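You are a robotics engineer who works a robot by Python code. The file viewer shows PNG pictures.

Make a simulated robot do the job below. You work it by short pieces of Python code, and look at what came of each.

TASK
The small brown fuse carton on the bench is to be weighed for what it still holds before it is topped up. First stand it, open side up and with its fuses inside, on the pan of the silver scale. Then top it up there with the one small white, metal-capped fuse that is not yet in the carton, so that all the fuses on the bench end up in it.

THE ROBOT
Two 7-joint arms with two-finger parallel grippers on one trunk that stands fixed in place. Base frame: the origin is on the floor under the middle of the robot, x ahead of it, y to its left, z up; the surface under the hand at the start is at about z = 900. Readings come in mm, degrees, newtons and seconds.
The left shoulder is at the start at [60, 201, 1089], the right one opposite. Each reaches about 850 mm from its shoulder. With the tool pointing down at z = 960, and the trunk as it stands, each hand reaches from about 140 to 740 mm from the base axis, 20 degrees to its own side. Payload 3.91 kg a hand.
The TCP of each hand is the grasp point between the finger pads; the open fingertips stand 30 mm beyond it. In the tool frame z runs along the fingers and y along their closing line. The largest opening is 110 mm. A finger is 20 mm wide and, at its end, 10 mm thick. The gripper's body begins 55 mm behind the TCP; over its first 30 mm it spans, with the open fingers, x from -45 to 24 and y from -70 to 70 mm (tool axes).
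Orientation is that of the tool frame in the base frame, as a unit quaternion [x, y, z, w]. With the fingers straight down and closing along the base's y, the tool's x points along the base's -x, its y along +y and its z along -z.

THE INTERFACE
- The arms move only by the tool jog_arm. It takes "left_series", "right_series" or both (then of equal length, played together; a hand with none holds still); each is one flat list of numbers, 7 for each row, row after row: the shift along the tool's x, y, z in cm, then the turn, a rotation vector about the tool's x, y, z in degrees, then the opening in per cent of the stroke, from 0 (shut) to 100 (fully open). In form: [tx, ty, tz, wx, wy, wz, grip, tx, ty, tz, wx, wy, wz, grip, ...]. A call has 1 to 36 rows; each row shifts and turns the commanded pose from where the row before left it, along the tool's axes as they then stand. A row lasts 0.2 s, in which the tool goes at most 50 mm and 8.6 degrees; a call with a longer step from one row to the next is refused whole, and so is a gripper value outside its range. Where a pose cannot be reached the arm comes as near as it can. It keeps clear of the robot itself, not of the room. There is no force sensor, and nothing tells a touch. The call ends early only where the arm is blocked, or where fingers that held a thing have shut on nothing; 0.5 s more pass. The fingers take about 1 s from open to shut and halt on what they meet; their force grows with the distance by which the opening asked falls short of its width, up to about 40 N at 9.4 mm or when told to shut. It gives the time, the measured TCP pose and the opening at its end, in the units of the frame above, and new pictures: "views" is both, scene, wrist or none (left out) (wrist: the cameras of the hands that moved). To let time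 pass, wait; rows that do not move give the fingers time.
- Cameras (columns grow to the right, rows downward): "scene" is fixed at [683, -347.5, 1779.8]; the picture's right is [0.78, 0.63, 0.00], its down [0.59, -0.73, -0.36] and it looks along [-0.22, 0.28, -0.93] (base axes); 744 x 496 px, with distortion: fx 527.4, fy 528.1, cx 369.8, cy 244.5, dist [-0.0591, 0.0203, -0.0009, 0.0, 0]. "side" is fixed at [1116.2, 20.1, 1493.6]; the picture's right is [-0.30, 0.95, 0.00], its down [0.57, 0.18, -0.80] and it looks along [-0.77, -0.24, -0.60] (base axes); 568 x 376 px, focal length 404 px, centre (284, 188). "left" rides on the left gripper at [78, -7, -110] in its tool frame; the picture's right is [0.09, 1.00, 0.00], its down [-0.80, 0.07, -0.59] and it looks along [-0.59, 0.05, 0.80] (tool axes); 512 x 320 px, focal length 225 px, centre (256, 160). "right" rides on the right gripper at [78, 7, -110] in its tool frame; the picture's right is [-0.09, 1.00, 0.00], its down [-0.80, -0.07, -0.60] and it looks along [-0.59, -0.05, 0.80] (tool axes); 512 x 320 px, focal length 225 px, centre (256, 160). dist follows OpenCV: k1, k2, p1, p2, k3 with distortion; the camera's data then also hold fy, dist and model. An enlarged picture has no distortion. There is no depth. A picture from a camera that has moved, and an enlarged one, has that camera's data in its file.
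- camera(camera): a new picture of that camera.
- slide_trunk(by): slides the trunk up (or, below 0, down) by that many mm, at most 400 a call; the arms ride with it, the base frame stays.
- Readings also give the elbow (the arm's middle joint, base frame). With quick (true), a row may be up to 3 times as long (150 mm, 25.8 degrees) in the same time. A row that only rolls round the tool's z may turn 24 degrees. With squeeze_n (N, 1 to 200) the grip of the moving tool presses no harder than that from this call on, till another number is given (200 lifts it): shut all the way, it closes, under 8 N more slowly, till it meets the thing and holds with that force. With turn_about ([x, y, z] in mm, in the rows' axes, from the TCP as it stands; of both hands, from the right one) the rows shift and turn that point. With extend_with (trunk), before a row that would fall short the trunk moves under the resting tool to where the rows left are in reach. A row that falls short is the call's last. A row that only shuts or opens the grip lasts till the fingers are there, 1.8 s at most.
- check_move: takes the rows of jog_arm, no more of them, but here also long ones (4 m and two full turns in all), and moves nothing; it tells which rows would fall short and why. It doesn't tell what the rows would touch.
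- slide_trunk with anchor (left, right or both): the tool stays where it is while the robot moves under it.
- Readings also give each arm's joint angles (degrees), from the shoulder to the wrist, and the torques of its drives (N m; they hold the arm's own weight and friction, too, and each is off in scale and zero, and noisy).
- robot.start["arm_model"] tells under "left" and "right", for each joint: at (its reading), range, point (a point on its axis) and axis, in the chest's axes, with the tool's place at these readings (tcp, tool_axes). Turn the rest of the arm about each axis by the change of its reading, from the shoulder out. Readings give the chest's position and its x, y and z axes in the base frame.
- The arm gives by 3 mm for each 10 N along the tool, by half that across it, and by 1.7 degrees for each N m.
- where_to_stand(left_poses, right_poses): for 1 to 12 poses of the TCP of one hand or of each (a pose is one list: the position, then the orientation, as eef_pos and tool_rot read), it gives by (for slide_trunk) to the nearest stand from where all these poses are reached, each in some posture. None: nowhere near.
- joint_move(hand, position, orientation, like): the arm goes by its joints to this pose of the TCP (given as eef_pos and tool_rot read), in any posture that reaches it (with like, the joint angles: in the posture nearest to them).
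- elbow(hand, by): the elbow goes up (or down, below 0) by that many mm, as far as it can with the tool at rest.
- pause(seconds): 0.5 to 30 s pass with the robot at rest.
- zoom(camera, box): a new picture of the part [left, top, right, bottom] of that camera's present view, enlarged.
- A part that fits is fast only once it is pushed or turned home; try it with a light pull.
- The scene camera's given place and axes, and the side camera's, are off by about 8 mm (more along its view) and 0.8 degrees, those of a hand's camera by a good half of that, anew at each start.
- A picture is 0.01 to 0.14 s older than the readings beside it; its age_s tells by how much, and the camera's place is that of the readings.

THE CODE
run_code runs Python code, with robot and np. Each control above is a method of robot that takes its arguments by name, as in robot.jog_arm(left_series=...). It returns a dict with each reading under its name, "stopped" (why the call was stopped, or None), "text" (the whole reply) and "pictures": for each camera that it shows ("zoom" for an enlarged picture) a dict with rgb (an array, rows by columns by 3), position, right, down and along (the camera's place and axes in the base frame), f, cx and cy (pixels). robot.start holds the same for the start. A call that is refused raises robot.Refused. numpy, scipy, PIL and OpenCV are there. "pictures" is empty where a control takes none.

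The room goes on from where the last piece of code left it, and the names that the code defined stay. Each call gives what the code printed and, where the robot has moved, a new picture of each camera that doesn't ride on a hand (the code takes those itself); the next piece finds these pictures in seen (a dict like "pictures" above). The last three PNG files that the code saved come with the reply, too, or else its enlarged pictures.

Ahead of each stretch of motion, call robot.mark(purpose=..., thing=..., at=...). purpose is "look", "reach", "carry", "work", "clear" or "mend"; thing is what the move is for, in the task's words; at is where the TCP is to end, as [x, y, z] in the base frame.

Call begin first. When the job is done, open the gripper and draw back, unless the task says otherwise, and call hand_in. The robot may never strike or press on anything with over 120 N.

Request:
begin()

```text
The code runs in /workdir/runs/start0.
t: 0.0
left_eef_pos: [377.6, 2.7, 1240.2]
left_tool_rot: [0.0, 1.0, 0.0, 0.0]
left_grip_width: 110.2
left_joint angles: [-52.4, 23.5, -11.9, 74.9, -10.4, 95.3, 41.2]
left_joint torques: [-2.33, -7.89, 0.31, -5.74, -0.04, -0.05, -0.03]
left_elbow: [141.0, 210.5, 1416.7]
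right_eef_pos: [330.6, -299.0, 1250.8]
right_tool_rot: [0.0, 1.0, 0.001, -0.001]
right_grip_width: 109.9
right_joint angles: [12.4, -6.6, 17.3, 88.5, -18.2, 99.0, 2.1]
right_joint torques: [-1.57, -5.74, 0.81, -8.44, 0.09, -0.1, -0.08]
right_elbow: [21.0, -311.1, 1407.9]
trunk travel left (down, up): [-533.0, 57.0]
chest position: [1.2, -2.0, 1089.0]
chest axes: [[1.0, 0.0002, -0.0011], [-0.0002, 1.0, 0.0007], [0.0011, -0.0007, 1.0]]
at 0 s; pictures: scene, side
```

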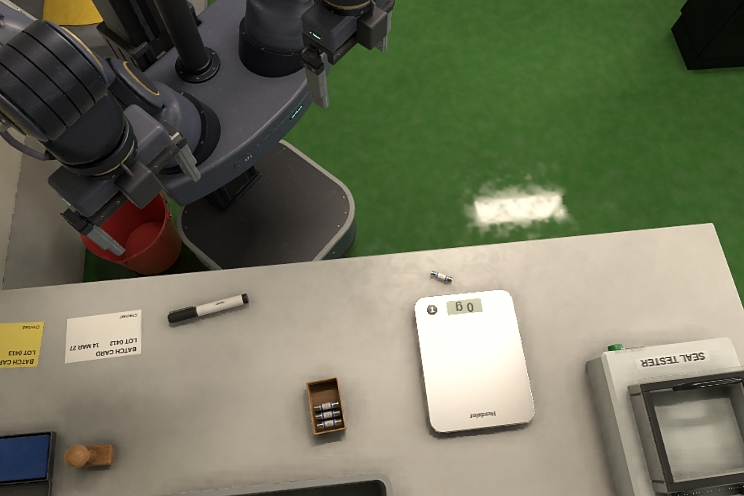

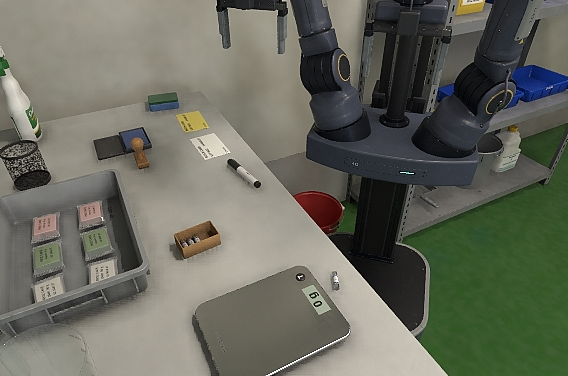

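```python
from PIL import Image
import cv2, json
print(robot.start.keys())
print(robot.start['arm_model'])
def save(p,name,scale=1):
    im=Image.fromarray(p['rgb'] if isinstance(p,dict) else p)
    if scale!=1: im=im.resize((int(im.width*scale),int(im.height*scale)),Image.LANCZOS)
    im.save(name)
def meta(p): return {k:v for k,v in p.items() if k!='rgb'}
Z={}
def zm(cam,box,name):
    r=robot.zoom(camera=cam,box=box)
    p=r['pictures']['zoom']; Z[name]=p; save(p,name+'.png'); print(name,p['rgb'].shape,meta(p)); return p
zm('scene',[276,366,386,446],'sc_carton')
zm('side',[160,210,240,270],'sd_carton')
zm('scene',[400,250,490,310],'sc_fuse')
print({k:meta(v) for k,v in robot.start['pictures'].items()})
```

```text
dict_keys(['stopped', 'text', 't', 'left_eef_pos', 'left_tool_rot', 'left_grip_width', 'left_joint angles', 'left_joint torques', 'left_elbow', 'right_eef_pos', 'right_tool_rot', 'right_grip_width', 'right_joint angles', 'right_joint torques', 'right_elbow', 'trunk travel left (down, up)', 'chest position', 'chest axes', 'pictures', 'arm_model'])
{'left': {'at': [-52.39, 23.47, -11.89, 74.89, -10.36, 95.31, 41.16], 'range': [[-129.0, 129.0], [-84.0, 118.0], [-147.0, 147.0], [2.0, 152.0], [-164.0, 164.0], [-115.0, 115.0], [-172.0, 172.0]], 'point': [[59.0, 146.9, -151.0], [58.8, 202.1, 0.2], [83.3, 204.0, 98.5], [140.6, 208.5, 328.0], [215.4, 143.1, 337.5], [374.5, 4.2, 357.5], [374.6, 4.1, 287.5]], 'axis': [[-0.001, 0.3435, 0.9392], [0.7924, 0.5732, -0.2088], [-0.242, -0.0188, -0.9701], [0.6599, 0.7297, -0.1788], [-0.7498, 0.6549, -0.0944], [0.6578, 0.7532, 0.0002], [-0.0015, 0.001, 1.0]], 'slides': [False, False, False, False, False, False, False], 'tcp': [374.8, 4.0, 152.5], 'tool_axes': [[-1.0, -0.0004, -0.0015], [-0.0004, 1.0, -0.001], [0.0015, -0.001,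 -1.0]]}, 'right': {'at': [12.43, -6.58, 17.32, 88.52, -18.24, 99.01, 2.07], 'range': [[-129.0, 129.0], [-84.0, 118.0], [-147.0, 147.0], [2.0, 152.0], [-164.0, 164.0], [-115.0, 115.0], [-172.0, 172.0]], 'point': [[59.0, -145.6, -150.8], [58.8, -200.7, 0.4], [47.3, -232.8, 95.9], [20.6, -307.8, 318.7], [119.2, -304.2, 334.5], [328.5, -296.6, 367.9], [328.6, -296.6, 297.9]], 'axis': [[0.001, 0.3423, -0.9396], [0.2148, 0.9176, 0.3345], [-0.1129, -0.3169, 0.9417], [-0.0838, 0.9474, 0.3087], [0.9868, 0.0359, 0.1577], [-0.0362, 0.9993, -0.0004], [0.0012, -0.0003, -1.0]], 'slides': [False, False, False, False, False, False, False], 'tcp': [328.8, -296.7, 162.9], 'tool_axes': [[-1.0, -0.0001, -0.0012], [-0.0001, 1.0, -0.0003], [0.0012, -0.0003, -1.0]]}}
sc_carton (500, 744, 3) {'position': array([ 683. , -347.5, 1779.8]), 'right': array([0.7774, 0.629 , 0.    ]), 'down': array([ 0.5875, -0.7261, -0.3574]), 'along': array([-0.2248,  0.2778, -0.934 ]), 'f': 3226.5, 'cx': 611.9, 'cy': -745.1, 'age_s': 0.113}
sd_carton (376, 568, 3) {'position': array([1116.2,   20.1, 1493.6]), 'right': array([-0.2971,  0.9548,  0.    ]), 'down': array([ 0.5714,  0.1778, -0.8012]), 'along': array([-0.765 , -0.238 , -0.5984]), 'f': 2530.8, 'cx': 810.4, 'cy': -137.9, 'age_s': 0.066}
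sc_fuse (500, 744, 3) {'position': array([ 683. , -347.5, 1779.8]), 'right': array([0.7774, 0.629 , 0.    ]), 'down': array([ 0.5875, -0.7261, -0.3574]), 'along': array([-0.2248,  0.2778, -0.934 ]), 'f': 4337.4, 'cx': -248.6, 'cy': -42.8, 'age_s': 0.113}
{'scene': {'position': array([ 683. , -347.5, 1779.8]), 'right': array([0.7774, 0.629 , 0.    ]), 'down': array([ 0.5875, -0.7261, -0.3574]), 'along': array([-0.2248,  0.2778, -0.934 ]), 'f': 527.4, 'cx': 369.8, 'cy': 244.5, 'fy': 528.1, 'dist': array([-0.0591,  0.0203, -0.0009,  0.    ,  0.    ]), 'model': 'radial', 'age_s': 0.113}, 'right': {'position': array([ 252.5, -291.9, 1360.4]), 'right': array([8.640e-02, 9.962e-01, 4.000e-04]), 'down': array([ 0.8011, -0.0697,  0.5945]), 'along': array([ 0.5923, -0.051 , -0.8041]), 'f': 225.2, 'cx': 256.0, 'cy': 160.0, 'age_s': 0.024}, 'left': {'position': array([ 299.5,   -3.6, 1350.3]), 'right': array([-8.800e-02,  9.962e-01,  2.000e-04]), 'down': array([0.8019, 0.0707, 0.5933]), 'along': array([ 0.591 ,  0.0523, -0.805 ]), 'f': 225.2, 'cx': 256.0, 'cy': 160.0, 'age_s': 0.044}, 'side': {'position': array([1116.2,   20.1, 1493.6]), 'right': array([-0.2971,  0.9548,  0.    ]), 'down': array([ 0.5714,  0.1778, -0.8012]), 'along': array([-0.765 , -0.238 , -0.5984]), 'f': 403.8, 'cx': 284.0, 'cy': 188.0, 'age_s': 0.066}}
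at 0 s; pictures: sc_carton.png, sd_carton.png, sc_fuse.png
```

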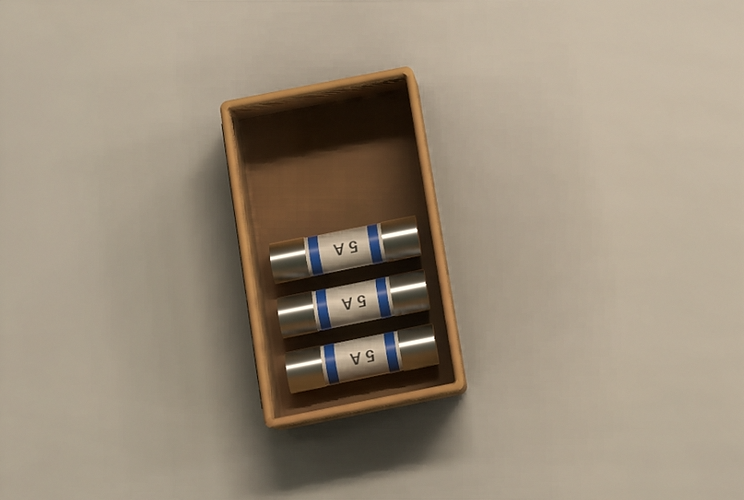

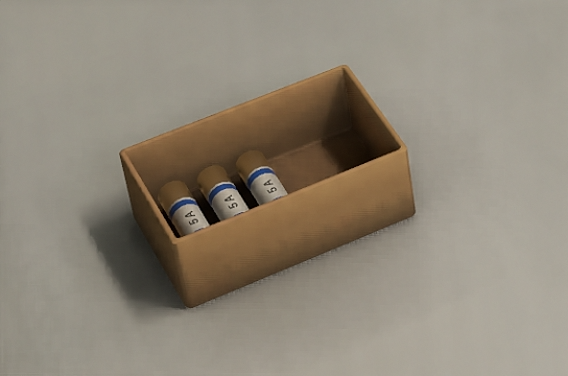

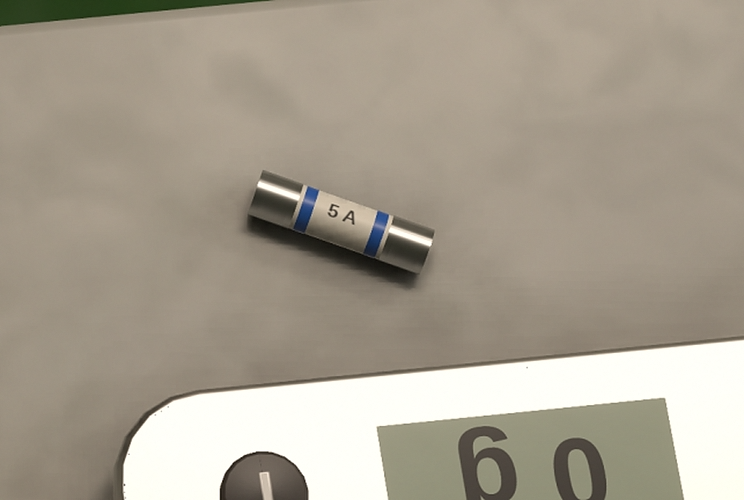

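```python
zm('side',[170,245,370,376],'sd_scale')
zm('scene',[355,275,595,445],'sc_scale')
L0=robot.camera(camera='left')['pictures']['left']; R0=robot.camera(camera='right')['pictures']['right']
save(np.vstack([L0['rgb'],R0['rgb']]),'hands.png',2)
```

```text
sd_scale (376, 568, 3) {'position': array([1116.2,   20.1, 1493.6]), 'right': array([-0.2971,  0.9548,  0.    ]), 'down': array([ 0.5714,  0.1778, -0.8012]), 'along': array([-0.765 , -0.238 , -0.5984]), 'f': 1146.9, 'cx': 323.8, 'cy': -157.9, 'age_s': 0.066}
sc_scale (500, 744, 3) {'position': array([ 683. , -347.5, 1779.8]), 'right': array([0.7774, 0.629 , 0.    ]), 'down': array([ 0.5875, -0.7261, -0.3574]), 'along': array([-0.2248,  0.2778, -0.934 ]), 'f': 1519.2, 'cx': 62.9, 'cy': -87.9, 'age_s': 0.113}
at 0 s; pictures: sd_scale.png, sc_scale.png, hands.png
```

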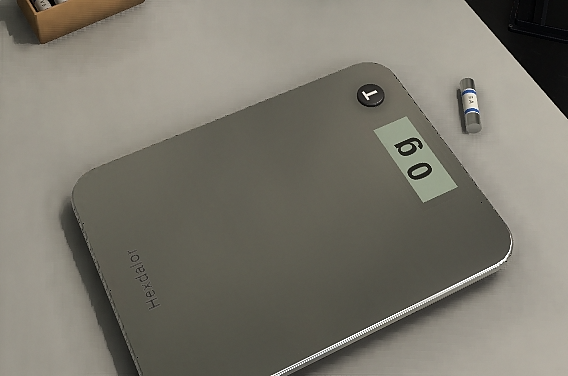

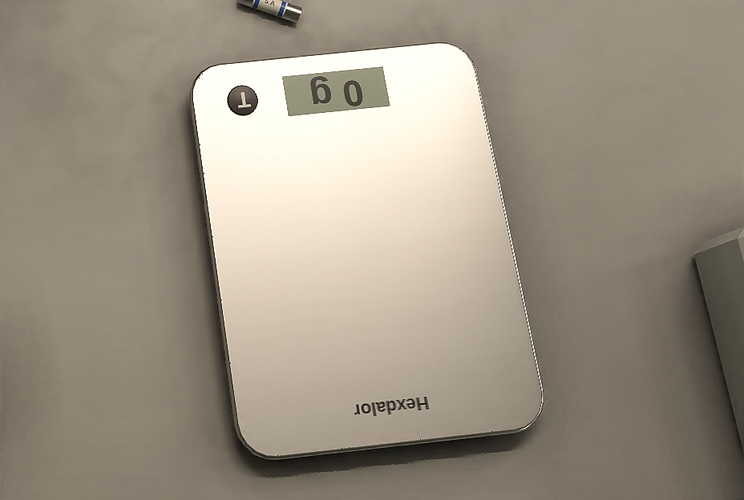

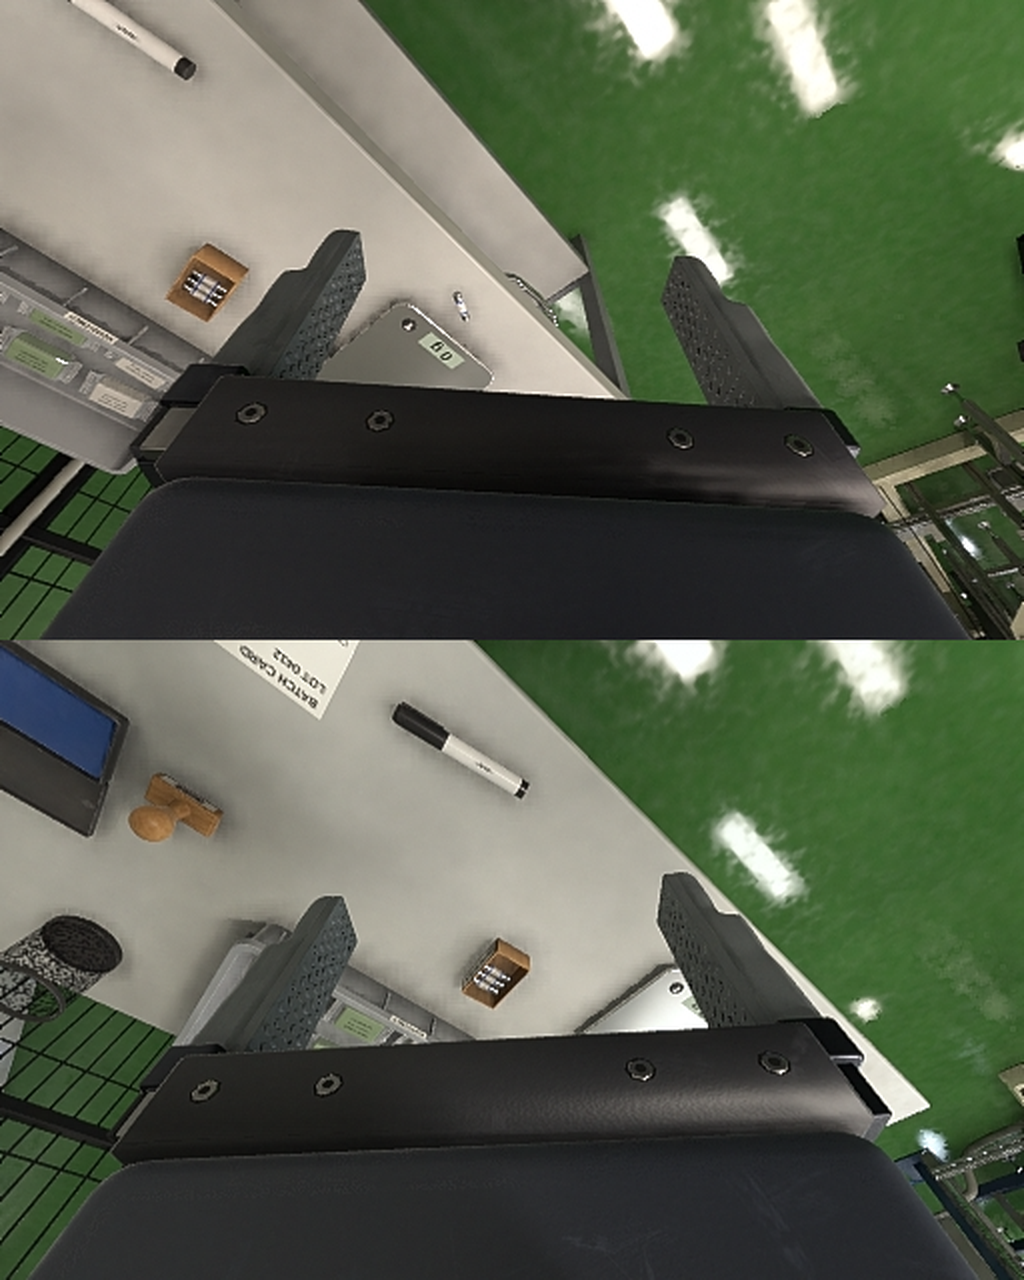

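```python
zm('left',[64,115,144,165],'l_carton')
zm('right',[208,140,288,190],'r_carton')
zm('left',[165,135,261,195],'l_fuse')
```

```text
l_carton (320, 512, 3) {'position': array([ 299.5,   -3.6, 1350.3]), 'right': array([-8.800e-02,  9.962e-01,  2.000e-04]), 'down': array([0.8019, 0.0707, 0.5933]), 'along': array([ 0.591 ,  0.0523, -0.805 ]), 'f': 1441.6, 'cx': 1228.8, 'cy': 288.0, 'age_s': 0.044}
r_carton (320, 512, 3) {'position': array([ 252.5, -291.9, 1360.4]), 'right': array([8.640e-02, 9.962e-01, 4.000e-04]), 'down': array([ 0.8011, -0.0697,  0.5945]), 'along': array([ 0.5923, -0.051 , -0.8041]), 'f': 1441.6, 'cx': 307.2, 'cy': 128.0, 'age_s': 0.024}
l_fuse (320, 512, 3) {'position': array([ 299.5,   -3.6, 1350.3]), 'right': array([-8.800e-02,  9.962e-01,  2.000e-04]), 'down': array([0.8019, 0.0707, 0.5933]), 'along': array([ 0.591 ,  0.0523, -0.805 ]), 'f': 1201.3, 'cx': 485.3, 'cy': 133.3, 'age_s': 0.044}
at 0 s; pictures: l_carton.png, r_carton.png, l_fuse.png
```

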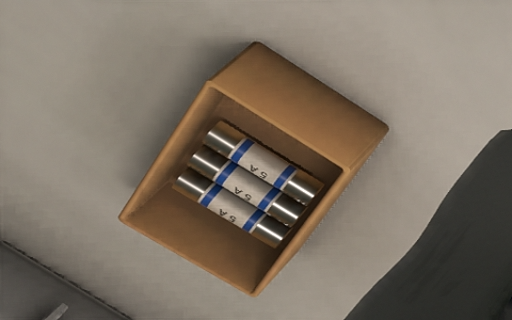

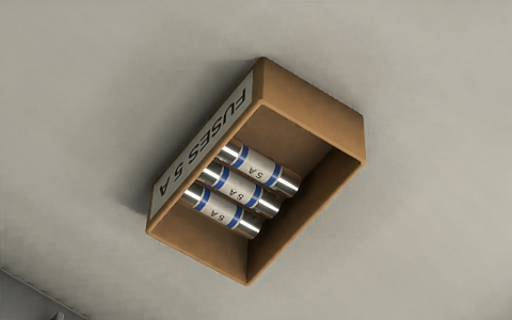

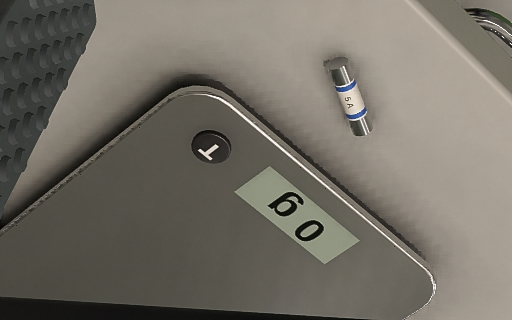

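```python
from scipy.spatial.transform import Rotation as Rot
from scipy.optimize import least_squares
np.set_printoptions(precision=2,suppress=True,linewidth=150)
def ray(p,uv):
    d=p['along']+p['right']*(uv[0]-p['cx'])/p['f']+p['down']*(uv[1]-p['cy'])/p['f']
    return np.array(p['position'],float),d/np.linalg.norm(d)
def onz(p,uv,z):
    o,d=ray(p,uv); return o+d*(z-o[2])/d[2]
def proj(p,X):
    v=np.array(X)-p['position']; return np.array([p['cx']+p['f']*(v@p['right'])/(v@p['along']),p['cy']+p['f']*(v@p['down'])/(v@p['along'])])
def tri(obs):
    A=np.zeros((3,3));b=np.zeros(3);rs=[]
    for n,uv in obs:
        o,d=ray(Z[n],uv);M=np.eye(3)-np.outer(d,d);A+=M;b+=M@o;rs.append((o,M))
    X=np.linalg.solve(A,b); return X,np.array([np.linalg.norm(M@(X-o)) for o,M in rs])
OBS={
'A':[('sc_carton',(222,102)),('sd_carton',(345,65)),('l_carton',(207,82)),('r_carton',(261,99))],
'B':[('sc_carton',(412,67)),('sd_carton',(407,147)),('l_carton',(353,170)),('r_carton',(366,160))],
'C':[('sc_carton',(466,390)),('sd_carton',(175,243)),('l_carton',(255,297)),('r_carton',(247,286))],
'D':[('sc_carton',(267,427)),('sd_carton',(120,151)),('l_carton',(118,218)),('r_carton',(145,232))],
'Ab':[('l_carton',(256,41)),('r_carton',(262,56))],
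'Bb':[('l_carton',(390,127)),('r_carton',(363,115)),('sd_carton',(415,214))],
'T':[('sc_scale',(242,100)),('sd_scale',(370.5,94.5)),('l_fuse',(211,148))],
'd1':[('sc_scale',(282,76)),('sd_scale',(407,117)),('l_fuse',(270,166))],
'd2':[('sc_scale',(383,66)),('sd_scale',(457,187)),('l_fuse',(360,240))],
'd3':[('sc_scale',(390,106)),('sd_scale',(423,202)),('l_fuse',(326,264))],
'd4':[('sc_scale',(288,116)),('sd_scale',(374,130)),('l_fuse',(234,191))],
'F':[('sc_fuse',(341,222)),('sd_scale',(470,105)),('l_fuse',(349,98))],
}
P={}
for k,o in OBS.items():
    X,r=tri(o);P[k]=X;print(k,X,r)
for a,b in ['AB','BC','CD','DA']: print(a,b,np.linalg.norm(P[a]-P[b]),np.degrees(np.arctan2(*(P[b]-P[a])[1::-1])))
```

```text
A [ 551.55 -328.85  927.67] [10.59  8.34 10.01  7.29]
B [ 583.08 -291.4   927.39] [10.32  8.21 10.86  8.17]
C [ 643.49 -343.11  926.64] [ 9.88  8.48 10.99  8.48]
D [ 611.31 -380.49  926.86] [10.45  8.34 11.07  7.84]
Ab [ 571.96 -337.66  872.4 ] [1.85 1.85]
Bb [ 585.22 -288.    898.92] [ 6.49 10.85  6.19]
T [ 632.04 -104.17  915.02] [11.5   5.25  7.79]
d1 [641.47 -77.51 913.38] [11.29  5.41  7.31]
d2 [683.81 -35.31 912.87] [10.85  4.78  7.15]
d3 [700.64 -52.17 913.02] [11.3   4.64  7.78]
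d4 [658.   -94.73 913.37] [11.21  5.31  7.38]
F [608.97 -42.64 900.91] [11.32  5.77  6.97]
A B 48.96038685322263 49.899216844425126
B C 79.51690546477866 -40.563719785960195
C D 49.32221122800579 -130.71670387589353
D A 78.99110542138484 139.17256018067388
at 0 s; pictures: none, as the robot has not moved
```

```python
zm('scene',[50,260,260,400],'sc_mark')
zm('side',[160,105,280,195],'sd_mark')
zm('right',[70,0,280,110],'r_mark')
```

```text
sc_mark (500, 744, 3) {'position': array([ 683. , -347.5, 1779.8]), 'right': array([0.78, 0.63, 0.  ]), 'down': array([ 0.59, -0.73, -0.36]), 'along': array([-0.22,  0.28, -0.93]), 'f': 1802.9, 'cx': 1120.4, 'cy': -49.0, 'age_s': 0.113}
sd_mark (376, 568, 3) {'position': array([1116.2,   20.1, 1493.6]), 'right': array([-0.3 ,  0.95,  0.  ]), 'down': array([ 0.57,  0.18, -0.8 ]), 'along': array([-0.77, -0.24, -0.6 ]), 'f': 1687.2, 'cx': 551.4, 'cy': 346.8, 'age_s': 0.066}
r_mark (320, 512, 3) {'position': array([ 252.5, -291.9, 1360.4]), 'right': array([0.09, 1.  , 0.  ]), 'down': array([ 0.8 , -0.07,  0.59]), 'along': array([ 0.59, -0.05, -0.8 ]), 'f': 549.2, 'cx': 453.5, 'cy': 390.1, 'age_s': 0.024}
at 0 s; pictures: sc_mark.png, sd_mark.png, r_mark.png
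```

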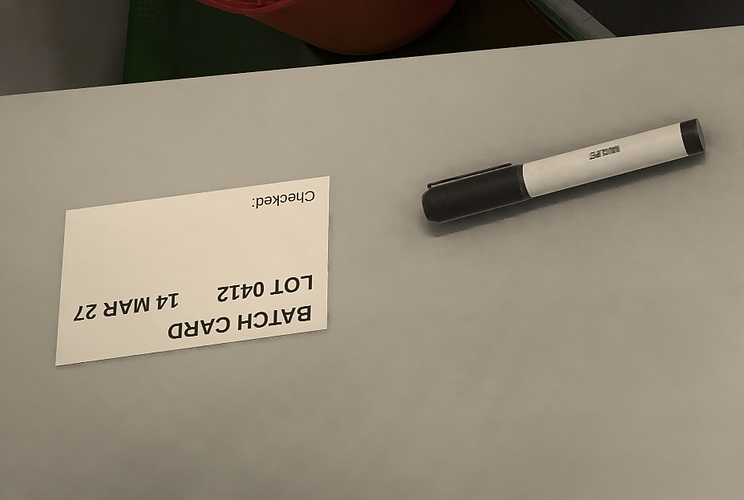

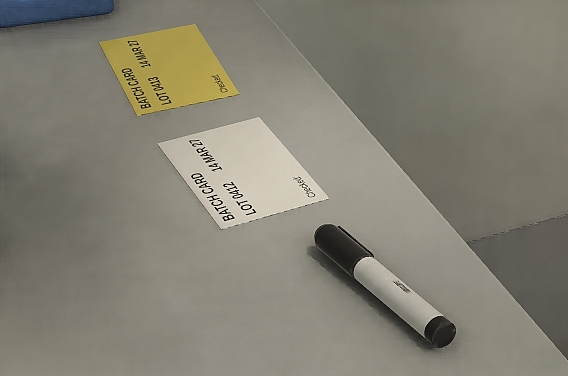

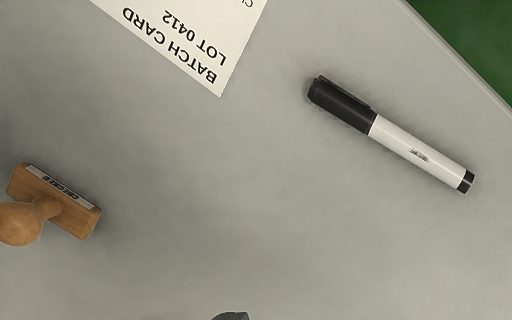

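```python
zm('scene',[40,130,230,265],'sc_rhand')
zm('side',[205,0,305,66],'sd_rhand')
zm('left',[20,0,116,60],'l_mark')
```

```text
sc_rhand (500, 744, 3) {'position': array([ 683. , -347.5, 1779.8]), 'right': array([0.78, 0.63, 0.  ]), 'down': array([ 0.59, -0.73, -0.36]), 'along': array([-0.22,  0.28, -0.93]), 'f': 1913.4, 'cx': 1238.6, 'cy': 423.6, 'age_s': 0.113}
sd_rhand (376, 568, 3) {'position': array([1116.2,   20.1, 1493.6]), 'right': array([-0.3 ,  0.95,  0.  ]), 'down': array([ 0.57,  0.18, -0.8 ]), 'along': array([-0.77, -0.24, -0.6 ]), 'f': 2293.9, 'cx': 448.7, 'cy': 1067.8, 'age_s': 0.066}
l_mark (320, 512, 3) {'position': array([ 299.5,   -3.6, 1350.3]), 'right': array([-0.09,  1.  ,  0.  ]), 'down': array([0.8 , 0.07, 0.59]), 'along': array([ 0.59,  0.05, -0.81]), 'f': 1201.3, 'cx': 1258.7, 'cy': 853.3, 'age_s': 0.044}
at 0 s; pictures: sc_rhand.png, sd_rhand.png, l_mark.png
```

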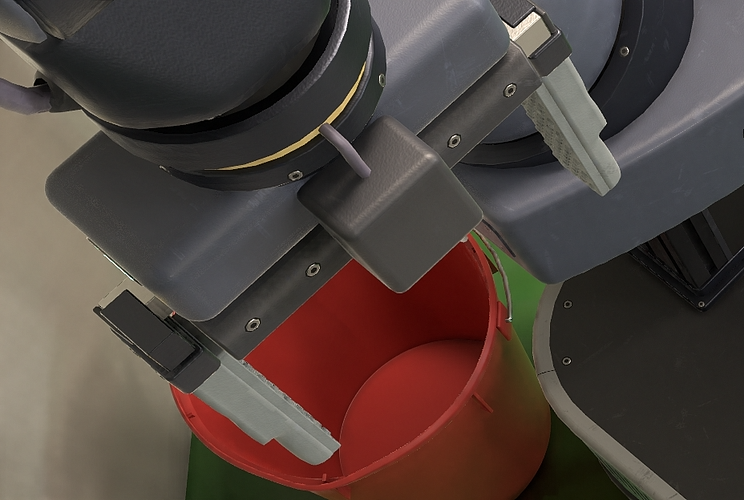

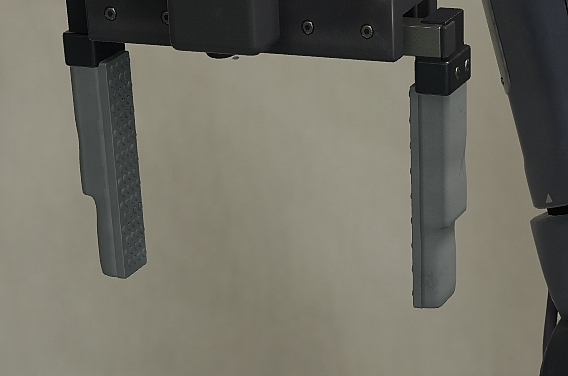

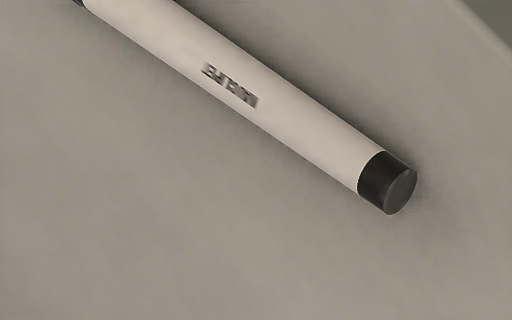

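```python
OBS.update({
'c1':[('sc_mark',(329,176.5)),('sd_mark',(329,198.5))],
'c2':[('sc_mark',(327,329)),('sd_mark',(221,229.5)),('r_mark',(220.5,97))],
'c3':[('sc_mark',(55.5,365.5)),('sd_mark',(157,143))],
'c4':[('sc_mark',(66,210)),('sd_mark',(259,117))],
'ml':[('sc_mark',(604.5,153)),('sd_mark',(404,287)),('r_mark',(419.5,154)),('l_mark',(230,85))],
'f1':[('sd_rhand',(125,278)),('sc_rhand',(340,445))],
'f2':[('sd_rhand',(414,307)),('sc_rhand',(604,197))],
})
known={'f1':np.array([340.6,-354,1220.8]),'f2':np.array([340.6,-244,1220.8])}
cams=['sc','sd','l','r']
def corr(p,c):
    q=dict(p);R=Rot.from_rotvec(np.radians(c[3:])).as_matrix()
    q['position']=p['position']+c[:3]
    for k in('right','down','along'):q[k]=R@p[k]
    return q
keys=list(OBS)
def res(x):
    C={c:x[6*i:6*i+6] for i,c in enumerate(cams)};X={k:x[24+3*i:27+3*i] for i,k in enumerate(keys)}
    r=[]
    for k in keys:
        for n,uv in OBS[k]:
            p=corr(Z[n],C[n.split('_')[0]]); r+=list((proj(p,X[k])-uv)/1.5)
        if k in known: r+=list((X[k]-known[k])/1.5)
    for c in cams:
        s=(6,0.55) if c in('sc','sd') else (3,0.33)
        r+=list(C[c][:3]/s[0])+list(C[c][3:]/s[1])
    for g in (['A','B','C','D'],['c1','c2','c3','c4','Ab','Bb'],['d1','d2','d3','d4']):
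        z=np.array([X[k][2] for k in g]); r+=list((z-z.mean())/0.5)
    return np.array(r)
x0=np.concatenate([np.zeros(24)]+[tri(OBS[k])[0] for k in keys])
s=least_squares(res,x0);x=s.x;print(s.cost)
cov=np.linalg.inv(s.jac.T@s.jac);sd=np.sqrt(np.diag(cov))
CC={c:x[6*i:6*i+6] for i,c in enumerate(cams)};P={k:x[24+3*i:27+3*i] for i,k in enumerate(keys)}
print(CC)
for i,k in enumerate(keys):print(k,P[k],sd[24+3*i:27+3*i])
for a,b in ['AB','BC','CD','DA']: print(a,b,np.linalg.norm(P[a]-P[b]),np.degrees(np.arctan2(*(P[b]-P[a])[1::-1])))
def cz(n): return corr(Z[n],CC[n.split('_')[0]])
zs=P['d1'][2]
for uv in [(193,100),(233,420),(270,456),(510,432),(543,390),(478,80),(430,43),(230,63)]: print(uv,onz(cz('sc_scale'),uv,zs))
e1=onz(cz('sc_fuse'),(255,193),P['F'][2]);e2=onz(cz('sc_fuse'),(428,251),P['F'][2]);print(e1,e2,np.linalg.norm(e2-e1),np.degrees(np.arctan2(*(e2-e1)[1::-1])))
print(np.linalg.norm(onz(cz('sc_fuse'),(263,170),P['F'][2])-onz(cz('sc_fuse'),(248,215),P['F'][2])))
```

```text
17.546915760639546
{'sc': array([-1.06,  1.48, -2.14,  0.54, -0.4 , -0.17]), 'sd': array([ 0.23, -4.66,  0.08, -0.19, -0.15,  0.21]), 'l': array([-3.75, -1.87,  2.19, -0.41, -0.25, -0.51]), 'r': array([-1.76,  2.42,  1.23,  0.21,  0.19,  0.5 ])}
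A [ 552.64 -328.57  929.21] [1.77 1.7  2.19]
B [ 584.35 -291.13  929.05] [1.85 1.71 2.2 ]
C [ 644.83 -342.67  928.84] [2.02 1.87 2.24]
D [ 612.51 -380.06  928.84] [1.93 1.87 2.24]
Ab [ 552.97 -328.81  899.89] [1.91 1.81 2.36]
Bb [ 584.49 -291.58  899.67] [1.92 1.78 2.31]
T [ 635.71 -106.85  918.95] [2.21 1.98 2.44]
d1 [645.21 -80.38 917.41] [2.28 2.04 2.42]
d2 [687.6  -38.39 917.36] [2.48 2.2  2.43]
d3 [704.37 -55.16 917.45] [2.51 2.19 2.43]
d4 [661.67 -97.59 917.44] [2.31 2.04 2.41]
F [612.77 -45.47 904.81] [2.2  2.07 2.55]
c1 [ 247.92 -415.99  899.82] [2.32 1.87 2.37]
c2 [ 303.45 -467.45  899.81] [2.02 1.99 2.36]
c3 [ 216.13 -560.23  899.87] [2.63 2.42 2.38]
c4 [ 160.63 -508.34  899.82] [2.82 2.24 2.38]
ml [ 351.53 -321.91  916.68] [1.61 1.61 2.24]
f1 [ 340.86 -354.97 1220.34] [1.08 1.08 1.08]
f2 [ 341.77 -242.97 1220.53] [1.07 1.02 1.09]
A B 49.059616591316335 49.73205724347572
B C 79.46051939301366 -40.43050478293001
C D 49.42327800595734 -130.8347588639586
D A 78.97404573604202 139.3062079329595
(193, 100) [ 613.26 -124.56  917.41]
(233, 420) [ 736.22 -251.76  917.41]
(270, 456) [ 762.5  -254.05  917.41]
(510, 432) [ 856.08 -163.15  917.41]
(543, 390) [ 858.34 -133.6   917.41]
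(478, 80) [735.61 -10.23 917.41]
(430, 43) [701.23  -9.22 917.41]
(230, 63) [616.76 -93.23 917.41]
[594.79 -51.73 904.81] [630.77 -39.09 904.81] 38.12677368069413 19.358111164321652
10.637572471257398
at 0 s; pictures: none, as the robot has not moved
```

```python
cc=np.mean([P[k] for k in 'ABCD'],0);psi=-40.6
U=np.array([np.cos(np.radians(psi)),np.sin(np.radians(psi)),0]);V=np.array([-U[1],U[0],0])
print(cc)
p=cz('sc_carton')
for uv in [(270,263),(418,236),(278,317),(428,290),(286,372),(437,345)]:
    X=onz(p,uv,907)-cc;print('fuse end',X@U,X@V)
for uv in [(232,111),(405,79),(455,382),(275,415)]:
    X=onz(p,uv,929)-cc;print('inner',X@U,X@V)
# scale frame
p=cz('sc_scale')
su=np.array([np.cos(np.radians(-45.5)),np.sin(np.radians(-45.5)),0]);sv=np.array([-su[1],su[0],0])
pts=np.array([onz(p,uv,917.4) for uv in [(193,100),(236,420),(280,455),(510,431),(543,390),(478,80),(430,43),(230,63)]])
print(pts@su,pts@sv)
scen=su*((pts@su).min()+(pts@su).max())/2+sv*((pts@sv).min()+(pts@sv).max())/2;print(scen)
for k in ['T','d1','d3']:print(k,(P[k]-scen)@su,(P[k]-scen)@sv)
R0m=Rot.from_quat([0,1,0,0])
def ori(yaw,lean,side=0): return Rot.from_euler('z',yaw,degrees=True)*Rot.from_euler('x',side,degrees=True)*Rot.from_euler('y',-lean,degrees=True)*R0m
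print(ori(0,20).as_matrix())
AM=robot.start['arm_model']['right'];chest=np.array(robot.start['chest position'])
def fk(q,ch=None):
    ch=chest if ch is None else ch
    R=np.eye(3);t=np.zeros(3);pts=[]
    for i in range(7):
        a=np.array(AM['axis'][i]);pt=np.array(AM['point'][i]);pts.append(R@pt+t+ch)
        Ri=Rot.from_rotvec(a/np.linalg.norm(a)*np.radians(q[i]-AM['at'][i])).as_matrix()
        t=R@(pt-Ri@pt)+t;R=R@Ri
    return R@np.array(AM['tcp'])+t+ch,R@np.array(AM['tool_axes']).T,np.array(pts)
for e in [2,10,20,30,40,50,60]:
    q=list(AM['at']);q[3]=e;pp=fk(q)[2];print(e,np.linalg.norm(pp[5]-pp[1]))
sh=fk(AM['at'])[2][1]
for pos,yaw,lean in [((728,-122,950),-45,25),((728,-122,950),-45,30),((728,-122,950),-30,25),((716,-123,950),45,15),((716,-123,950),45,12),((716,-123,950),60,20)]:
    R=ori(yaw,lean);w=np.array(pos)-205*R.as_matrix()[:,2]
    print(pos,yaw,lean,np.linalg.norm(w-sh),robot.where_to_stand(right_poses=[list(pos)+list(R.as_quat())])['text'])
```

```text
[ 598.58 -335.61  928.98]
fuse end -0.4480259630335031 -20.059846326113995
fuse end -0.05714148187691725 18.517548101682557
fuse end 13.036358131590841 -19.984757068568925
fuse end 13.564698600770274 18.877732383799568
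fuse end 26.606439842970474 -19.946232582794956
fuse end 27.224190149041153 18.94258407274268
inner -37.206956408150944 -22.475854481434137
inner -37.017897850903864 22.226717241434184
inner 37.72145221323751 22.59131780870918
inner 37.15714752803982 -22.432739362134697
[518.68 695.75 715.67 715.9  696.91 522.89 498.07 498.79] [350.1  350.26 371.19 496.35 518.57 517.51 493.69 374.56]
[ 735.23 -128.5     0.  ]
T -85.19513543353358 -55.80696401107955
d1 -97.41868818629052 -30.474199066827175
d3 -73.93921926976161 29.39584876973211
[[-0.94  0.    0.34]
 [ 0.    1.    0.  ]
 [-0.34  0.   -0.94]]
2 649.9078204918619
10 647.5318430765159
20 640.1356059277266
30 627.8758507888223
40 610.8463803070061
50 589.1775600741554
60 563.0354038723676
(728, -122, 950) -45 25 624.8496301568606 by: None
(728, -122, 950) -45 30 616.0875363866551 by: 0.0
(728, -122, 950) -30 25 607.5744780845755 by: 0.0
(716, -123, 950) 45 15 622.6841277595014 by: None
(716, -123, 950) 45 12 630.7891940088995 by: None
(716, -123, 950) 60 20 623.5098416978501 by: None
at 0 s; pictures: scene, side
```

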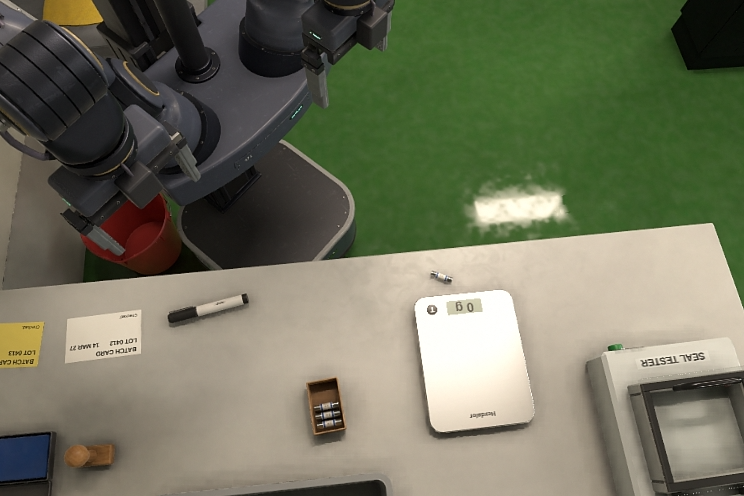

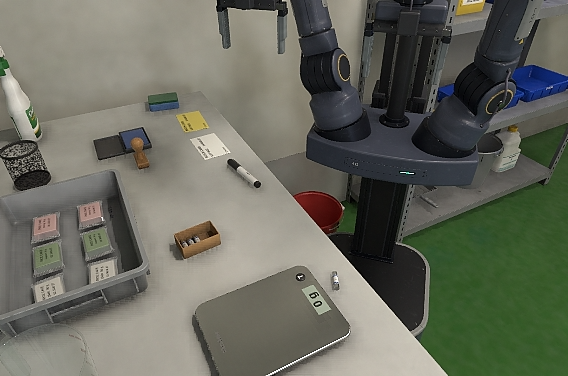

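```python
from scipy.spatial.transform import Slerp
cur={'p':np.array(robot.start['right_eef_pos'],float),'R':Rot.from_quat(robot.start['right_tool_rot']),'g':100.}
def rows_from(poses,st=None):
    st=st or cur;p,R=st['p'],st['R'];out=[]
    for p2,R2,g in poses:
        t=R.inv().apply(np.array(p2)-p)/10;w=(R.inv()*R2).as_rotvec(degrees=True)
        out+=[float(v) for v in list(t)+list(w)+[g]];p,R=np.array(p2,float),R2
    return out
def uv(yaw):
    u=np.array([np.cos(np.radians(yaw)),np.sin(np.radians(yaw)),0]);return u,np.array([-u[1],u[0],0])
EZ=np.array([0,0,1.])
LEAN=30
Rg=ori(-40.6,LEAN);pg=np.array([cc[0],cc[1],935])-3*U
Rp=ori(-45.5,LEAN);cp=np.array([724,-130,0.]);pp=cp-3*su+EZ*952.6
Rf=ori(19.4,12);pf=np.array([612.8,-45.4,903])-30*Rf.as_matrix()[:,2]
Rd=ori(44.5,14);pd=cp-20*su+EZ*924-30*Rd.as_matrix()[:,2]
route=[(pg+EZ*75-U*30,Rg,72),(pg,Rg,72),(pg+EZ*55,Rg,72),(pp+EZ*35,Rp,72),(pp,Rp,72),(pp+EZ*60-su*30,Rp,72),(pf+EZ*70,Rf,30),(pf,Rf,30),(pf+EZ*70,Rf,30),(pd+EZ*45,Rd,30),(pd,Rd,30)]
for a in route:print(a[0],np.linalg.norm(a[0]-205*a[1].as_matrix()[:,2]-sh))
r=robot.check_move(right_series=rows_from(route));print(r['text'])
for le in [12,10,8,6]:
    Rd2=ori(44.5,le);pd2=cp-20*su+EZ*924-30*Rd2.as_matrix()[:,2]
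    r=robot.check_move(right_series=rows_from(route[:-2]+[(pd2+EZ*45,Rd2,30),(pd2,Rd2,30)]));print(le,np.linalg.norm(pd2+EZ*45-205*Rd2.as_matrix()[:,2]-sh),r['text'])
```

```text
[ 573.53 -314.13 1010.  ] 448.850603249705
[ 596.3  -333.66  935.  ] 463.5374598656883
[ 596.3  -333.66  990.  ] 469.5070282264938
[ 721.9  -127.86  987.6 ] 613.0156752043696
[ 721.9  -127.86  952.6 ] 609.6816821112166
[ 700.87 -106.46 1012.6 ] 602.1768442945678
[ 606.92  -47.47 1002.34] 538.0847162015627
[606.92 -47.47 932.34] 527.7784627526725
[ 606.92  -47.47 1002.34] 538.0847162015627
[ 704.81 -120.82  998.11] 620.6527015455039
[ 704.81 -120.82  953.11] 614.45017806572
every row is in reach
12 627.0170247263329 every row is in reach
10 633.4199322895065 every row is in reach
8 639.8525824724848 every row is in reach
6 646.3063673204383 every row is in reach
at 0 s; pictures: scene, side
```

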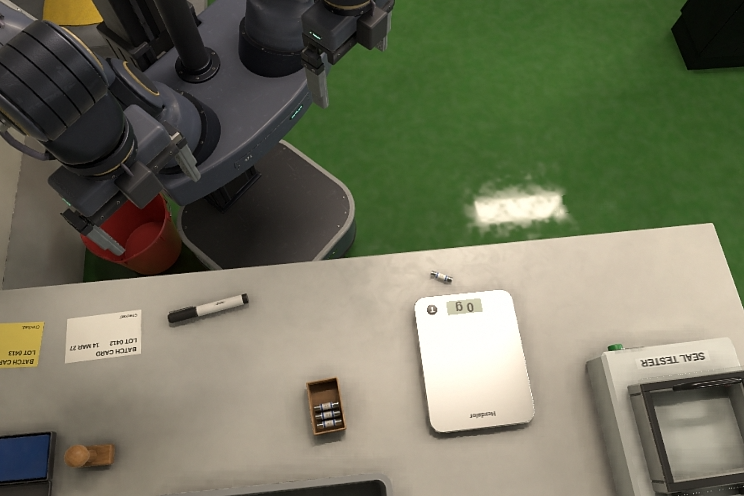

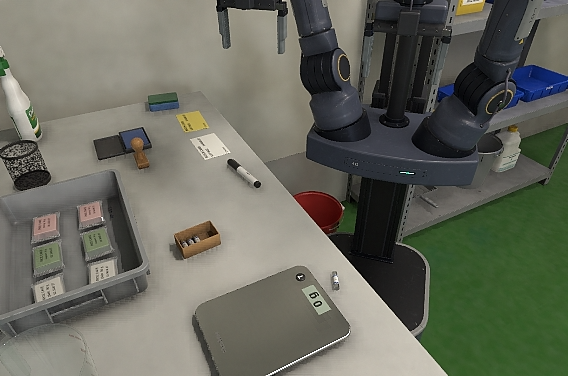

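```python
from math import comb
def bez(cps,s):
    n=len(cps)-1;return sum(comb(n,i)*(1-s)**(n-i)*s**i*np.array(c,float) for i,c in enumerate(cps))
def ease(t): return 0.5-0.5*np.cos(np.pi*np.clip(t,0,1))
def path(ctrl,R1,g1,n,st=None,rr=(0,1),gr=(0,1)):
    st=st or cur;cps=[st['p']]+list(ctrl)
    ss=np.linspace(0,1,400);pts=np.array([bez(cps,s) for s in ss]);L=np.r_[0,np.cumsum(np.linalg.norm(np.diff(pts,axis=0),axis=1))]
    sl=Slerp([0,1],Rot.concatenate([st['R'],R1]));out=[]
    for i in range(1,n+1):
        t=i/n;e=0.8*ease(t)+0.2*t
        s=np.interp(e*L[-1],L,ss) if L[-1]>1e-6 else e
        tr=np.clip((t-rr[0])/(rr[1]-rr[0]),0,1);tg=np.clip((t-gr[0])/(gr[1]-gr[0]),0,1)
        out.append((bez(cps,s),sl(min(1,0.6*ease(tr)+0.4*tr)),st['g']+(g1-st['g'])*tg))
    return out
def steps(poses):
    a=np.array(rows_from(poses)).reshape(-1,7);return np.linalg.norm(a[:,:3],axis=1).max()*10,np.linalg.norm(a[:,3:6],axis=1).max()
def go(poses,**kw):
    global last
    print('max step',steps(poses))
    r=robot.jog_arm(right_series=rows_from(poses),**kw);last=r
    cur['p'],cur['R'],cur['g']=np.array(poses[-1][0],float),poses[-1][1],poses[-1][2]
    print('stopped',r['stopped'],'t',r['t'],'pos',r['right_eef_pos'],'err',np.array(r['right_eef_pos'])-cur['p'],'rot err',(Rot.from_quat(r['right_tool_rot'])*cur['R'].inv()).as_rotvec(degrees=True),'grip',r['right_grip_width'])
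    print(r['right_joint angles'],r['right_joint torques'],r['right_elbow'],r['chest position'])
    return r
hov=pg-80*Rg.as_matrix()[:,2]
ps=path([hov-90*Rg.as_matrix()[:,2]*np.array([1,0.3,1]),hov],Rg,72,13)
print(steps(ps),robot.check_move(right_series=rows_from(ps))['text'])
robot.mark(purpose='reach',thing='small brown fuse carton',at=[float(v) for v in pg])
r=go(ps,views='wrist')
H1=r['pictures']['right'];save(H1,'h1.png',2);print(meta(H1))
```

```text
(np.float64(38.352516586770015), np.float64(5.174375240796345)) every row is in reach
max step (np.float64(38.352516586770015), np.float64(5.174375240796345))
stopped None t 3.9 pos [566.0, -306.4, 1004.6] err [0.07 1.22 0.32] rot err [-0.01 -0.11  0.3 ] grip 79.0
[2.7, 31.3, 3.1, 95.4, -62.9, 44.1, 79.7] [-5.07, -14.45, 1.13, -6.89, -0.23, -0.15, -0.12] [237.8, -305.2, 1356.9] [2.9, -0.9, 1089.3]
{'position': array([ 476. , -222.6, 1062.6]), 'right': array([0.7 , 0.71, 0.05]), 'down': array([ 0.25, -0.31,  0.92]), 'along': array([ 0.66, -0.63, -0.4 ]), 'f': 225.2, 'cx': 256.0, 'cy': 160.0, 'age_s': 0.042}
at 4 s; pictures: scene, side, h1.png
```

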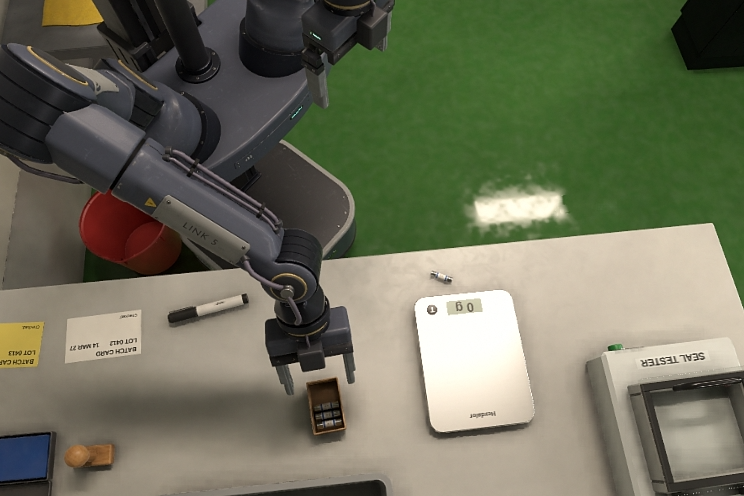

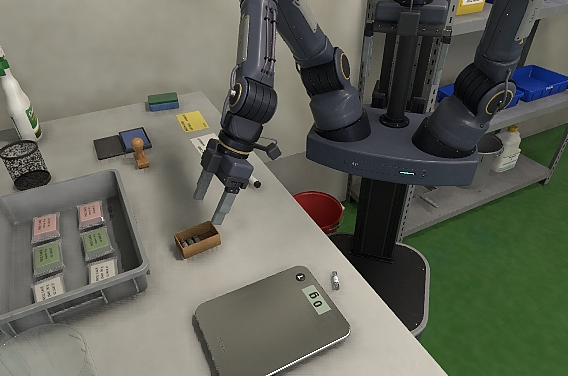

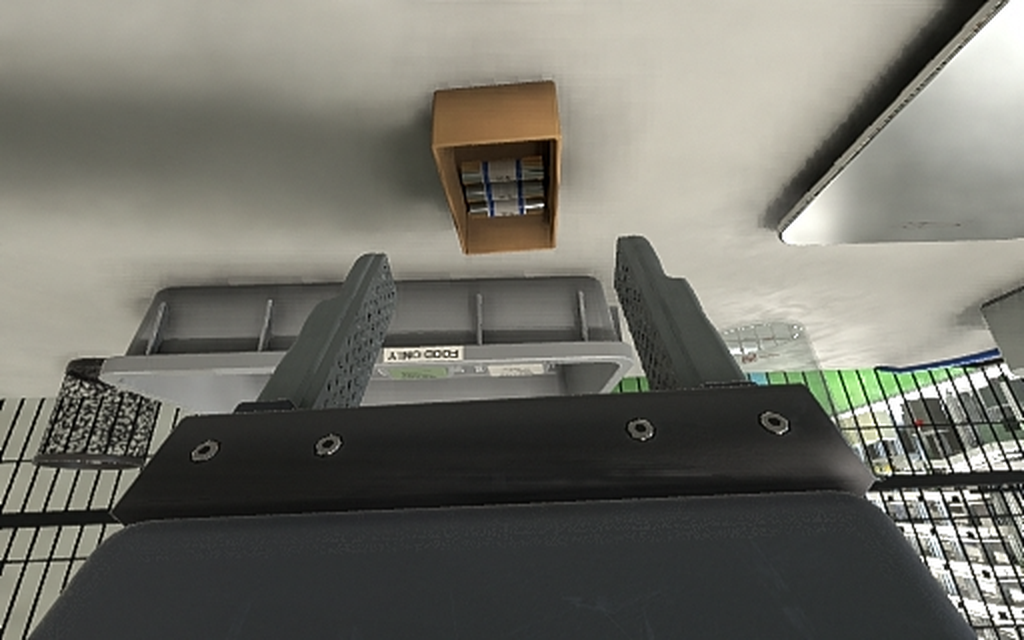

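```python
def frame(p): return np.array([p['right'],p['down'],p['along']]).T
F0=frame(Z['r_carton'])
def corr_r(p,c=None):
    c=CC['r'] if c is None else c
    M=frame(p)@F0.T;return corr(p,np.r_[M@c[:3],M@c[3:]])
p=zm('right',[168,30,328,130],'r_c2')
for k in ['A','B','C','D','Ab','Bb']:print(k,proj(corr_r(p),P[k]),proj(p,P[k]))
POSE1=(np.array(r['right_eef_pos']),Rot.from_quat(r['right_tool_rot']),r['right_grip_width'])
def tipc(pose,sx,sy,z=30,th=0): return pose[0]+pose[1].apply([10*sx,sy*(pose[2]/2+th),z])
zm('scene',[262,345,372,419],'sc_h2');zm('side',[170,175,260,235],'sd_h2')
for n in ['sc_h2','sd_h2']:
    for sx in(1,-1):
        for sy in (1,-1):print(n,sx,sy,proj(cz(n),tipc(POSE1,sx,sy)),proj(cz(n),tipc(POSE1,sx,sy,th=10)))
```

```text
r_c2 (320, 512, 3) {'position': array([ 476. , -222.6, 1062.6]), 'right': array([0.7 , 0.71, 0.05]), 'down': array([ 0.25, -0.31,  0.92]), 'along': array([ 0.66, -0.63, -0.4 ]), 'f': 720.8, 'cx': 281.6, 'cy': 416.0, 'age_s': 0.042}
A [153.06 131.77] [165.23 122.66]
B [357.32 113.01] [372.32 101.79]
C [350.33 296.48] [362.9  289.76]
D [205.24 307.  ] [216.44 301.34]
Ab [156.4   46.78] [167.61  36.96]
Bb [346.02  28.22] [359.73  16.23]
sc_h2 (500, 744, 3) {'position': array([ 683. , -347.5, 1779.8]), 'right': array([0.78, 0.63, 0.  ]), 'down': array([ 0.59, -0.73, -0.36]), 'along': array([-0.22,  0.28, -0.93]), 'f': 3505.1, 'cx': 726.1, 'cy': -669.2, 'age_s': 0.099}
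sd_h2 (376, 568, 3) {'position': array([1116.2,   20.1, 1493.6]), 'right': array([-0.3 ,  0.95,  0.  ]), 'down': array([ 0.57,  0.18, -0.8 ]), 'along': array([-0.77, -0.24, -0.6 ]), 'f': 2530.8, 'cx': 716.4, 'cy': 81.5, 'age_s': 0.051}
sc_h2 1 1 [571.77 184.29] [615.58 175.77]
sc_h2 1 -1 [222.57 252.16] [177.98 260.82]
sc_h2 -1 1 [584.   257.01] [628.68 248.25]
sc_h2 -1 -1 [227.86 326.82] [182.37 335.74]
sd_h2 1 1 [314.89 295.2 ] [328.8 313.6]
sd_h2 1 -1 [212.94 160.4 ] [200.97 144.56]
sd_h2 -1 1 [259.42 290.82] [273.08 309.5 ]
sd_h2 -1 -1 [159.44 154.11] [147.71 138.07]
at 4 s; pictures: r_c2.png, sc_h2.png, sd_h2.png
```

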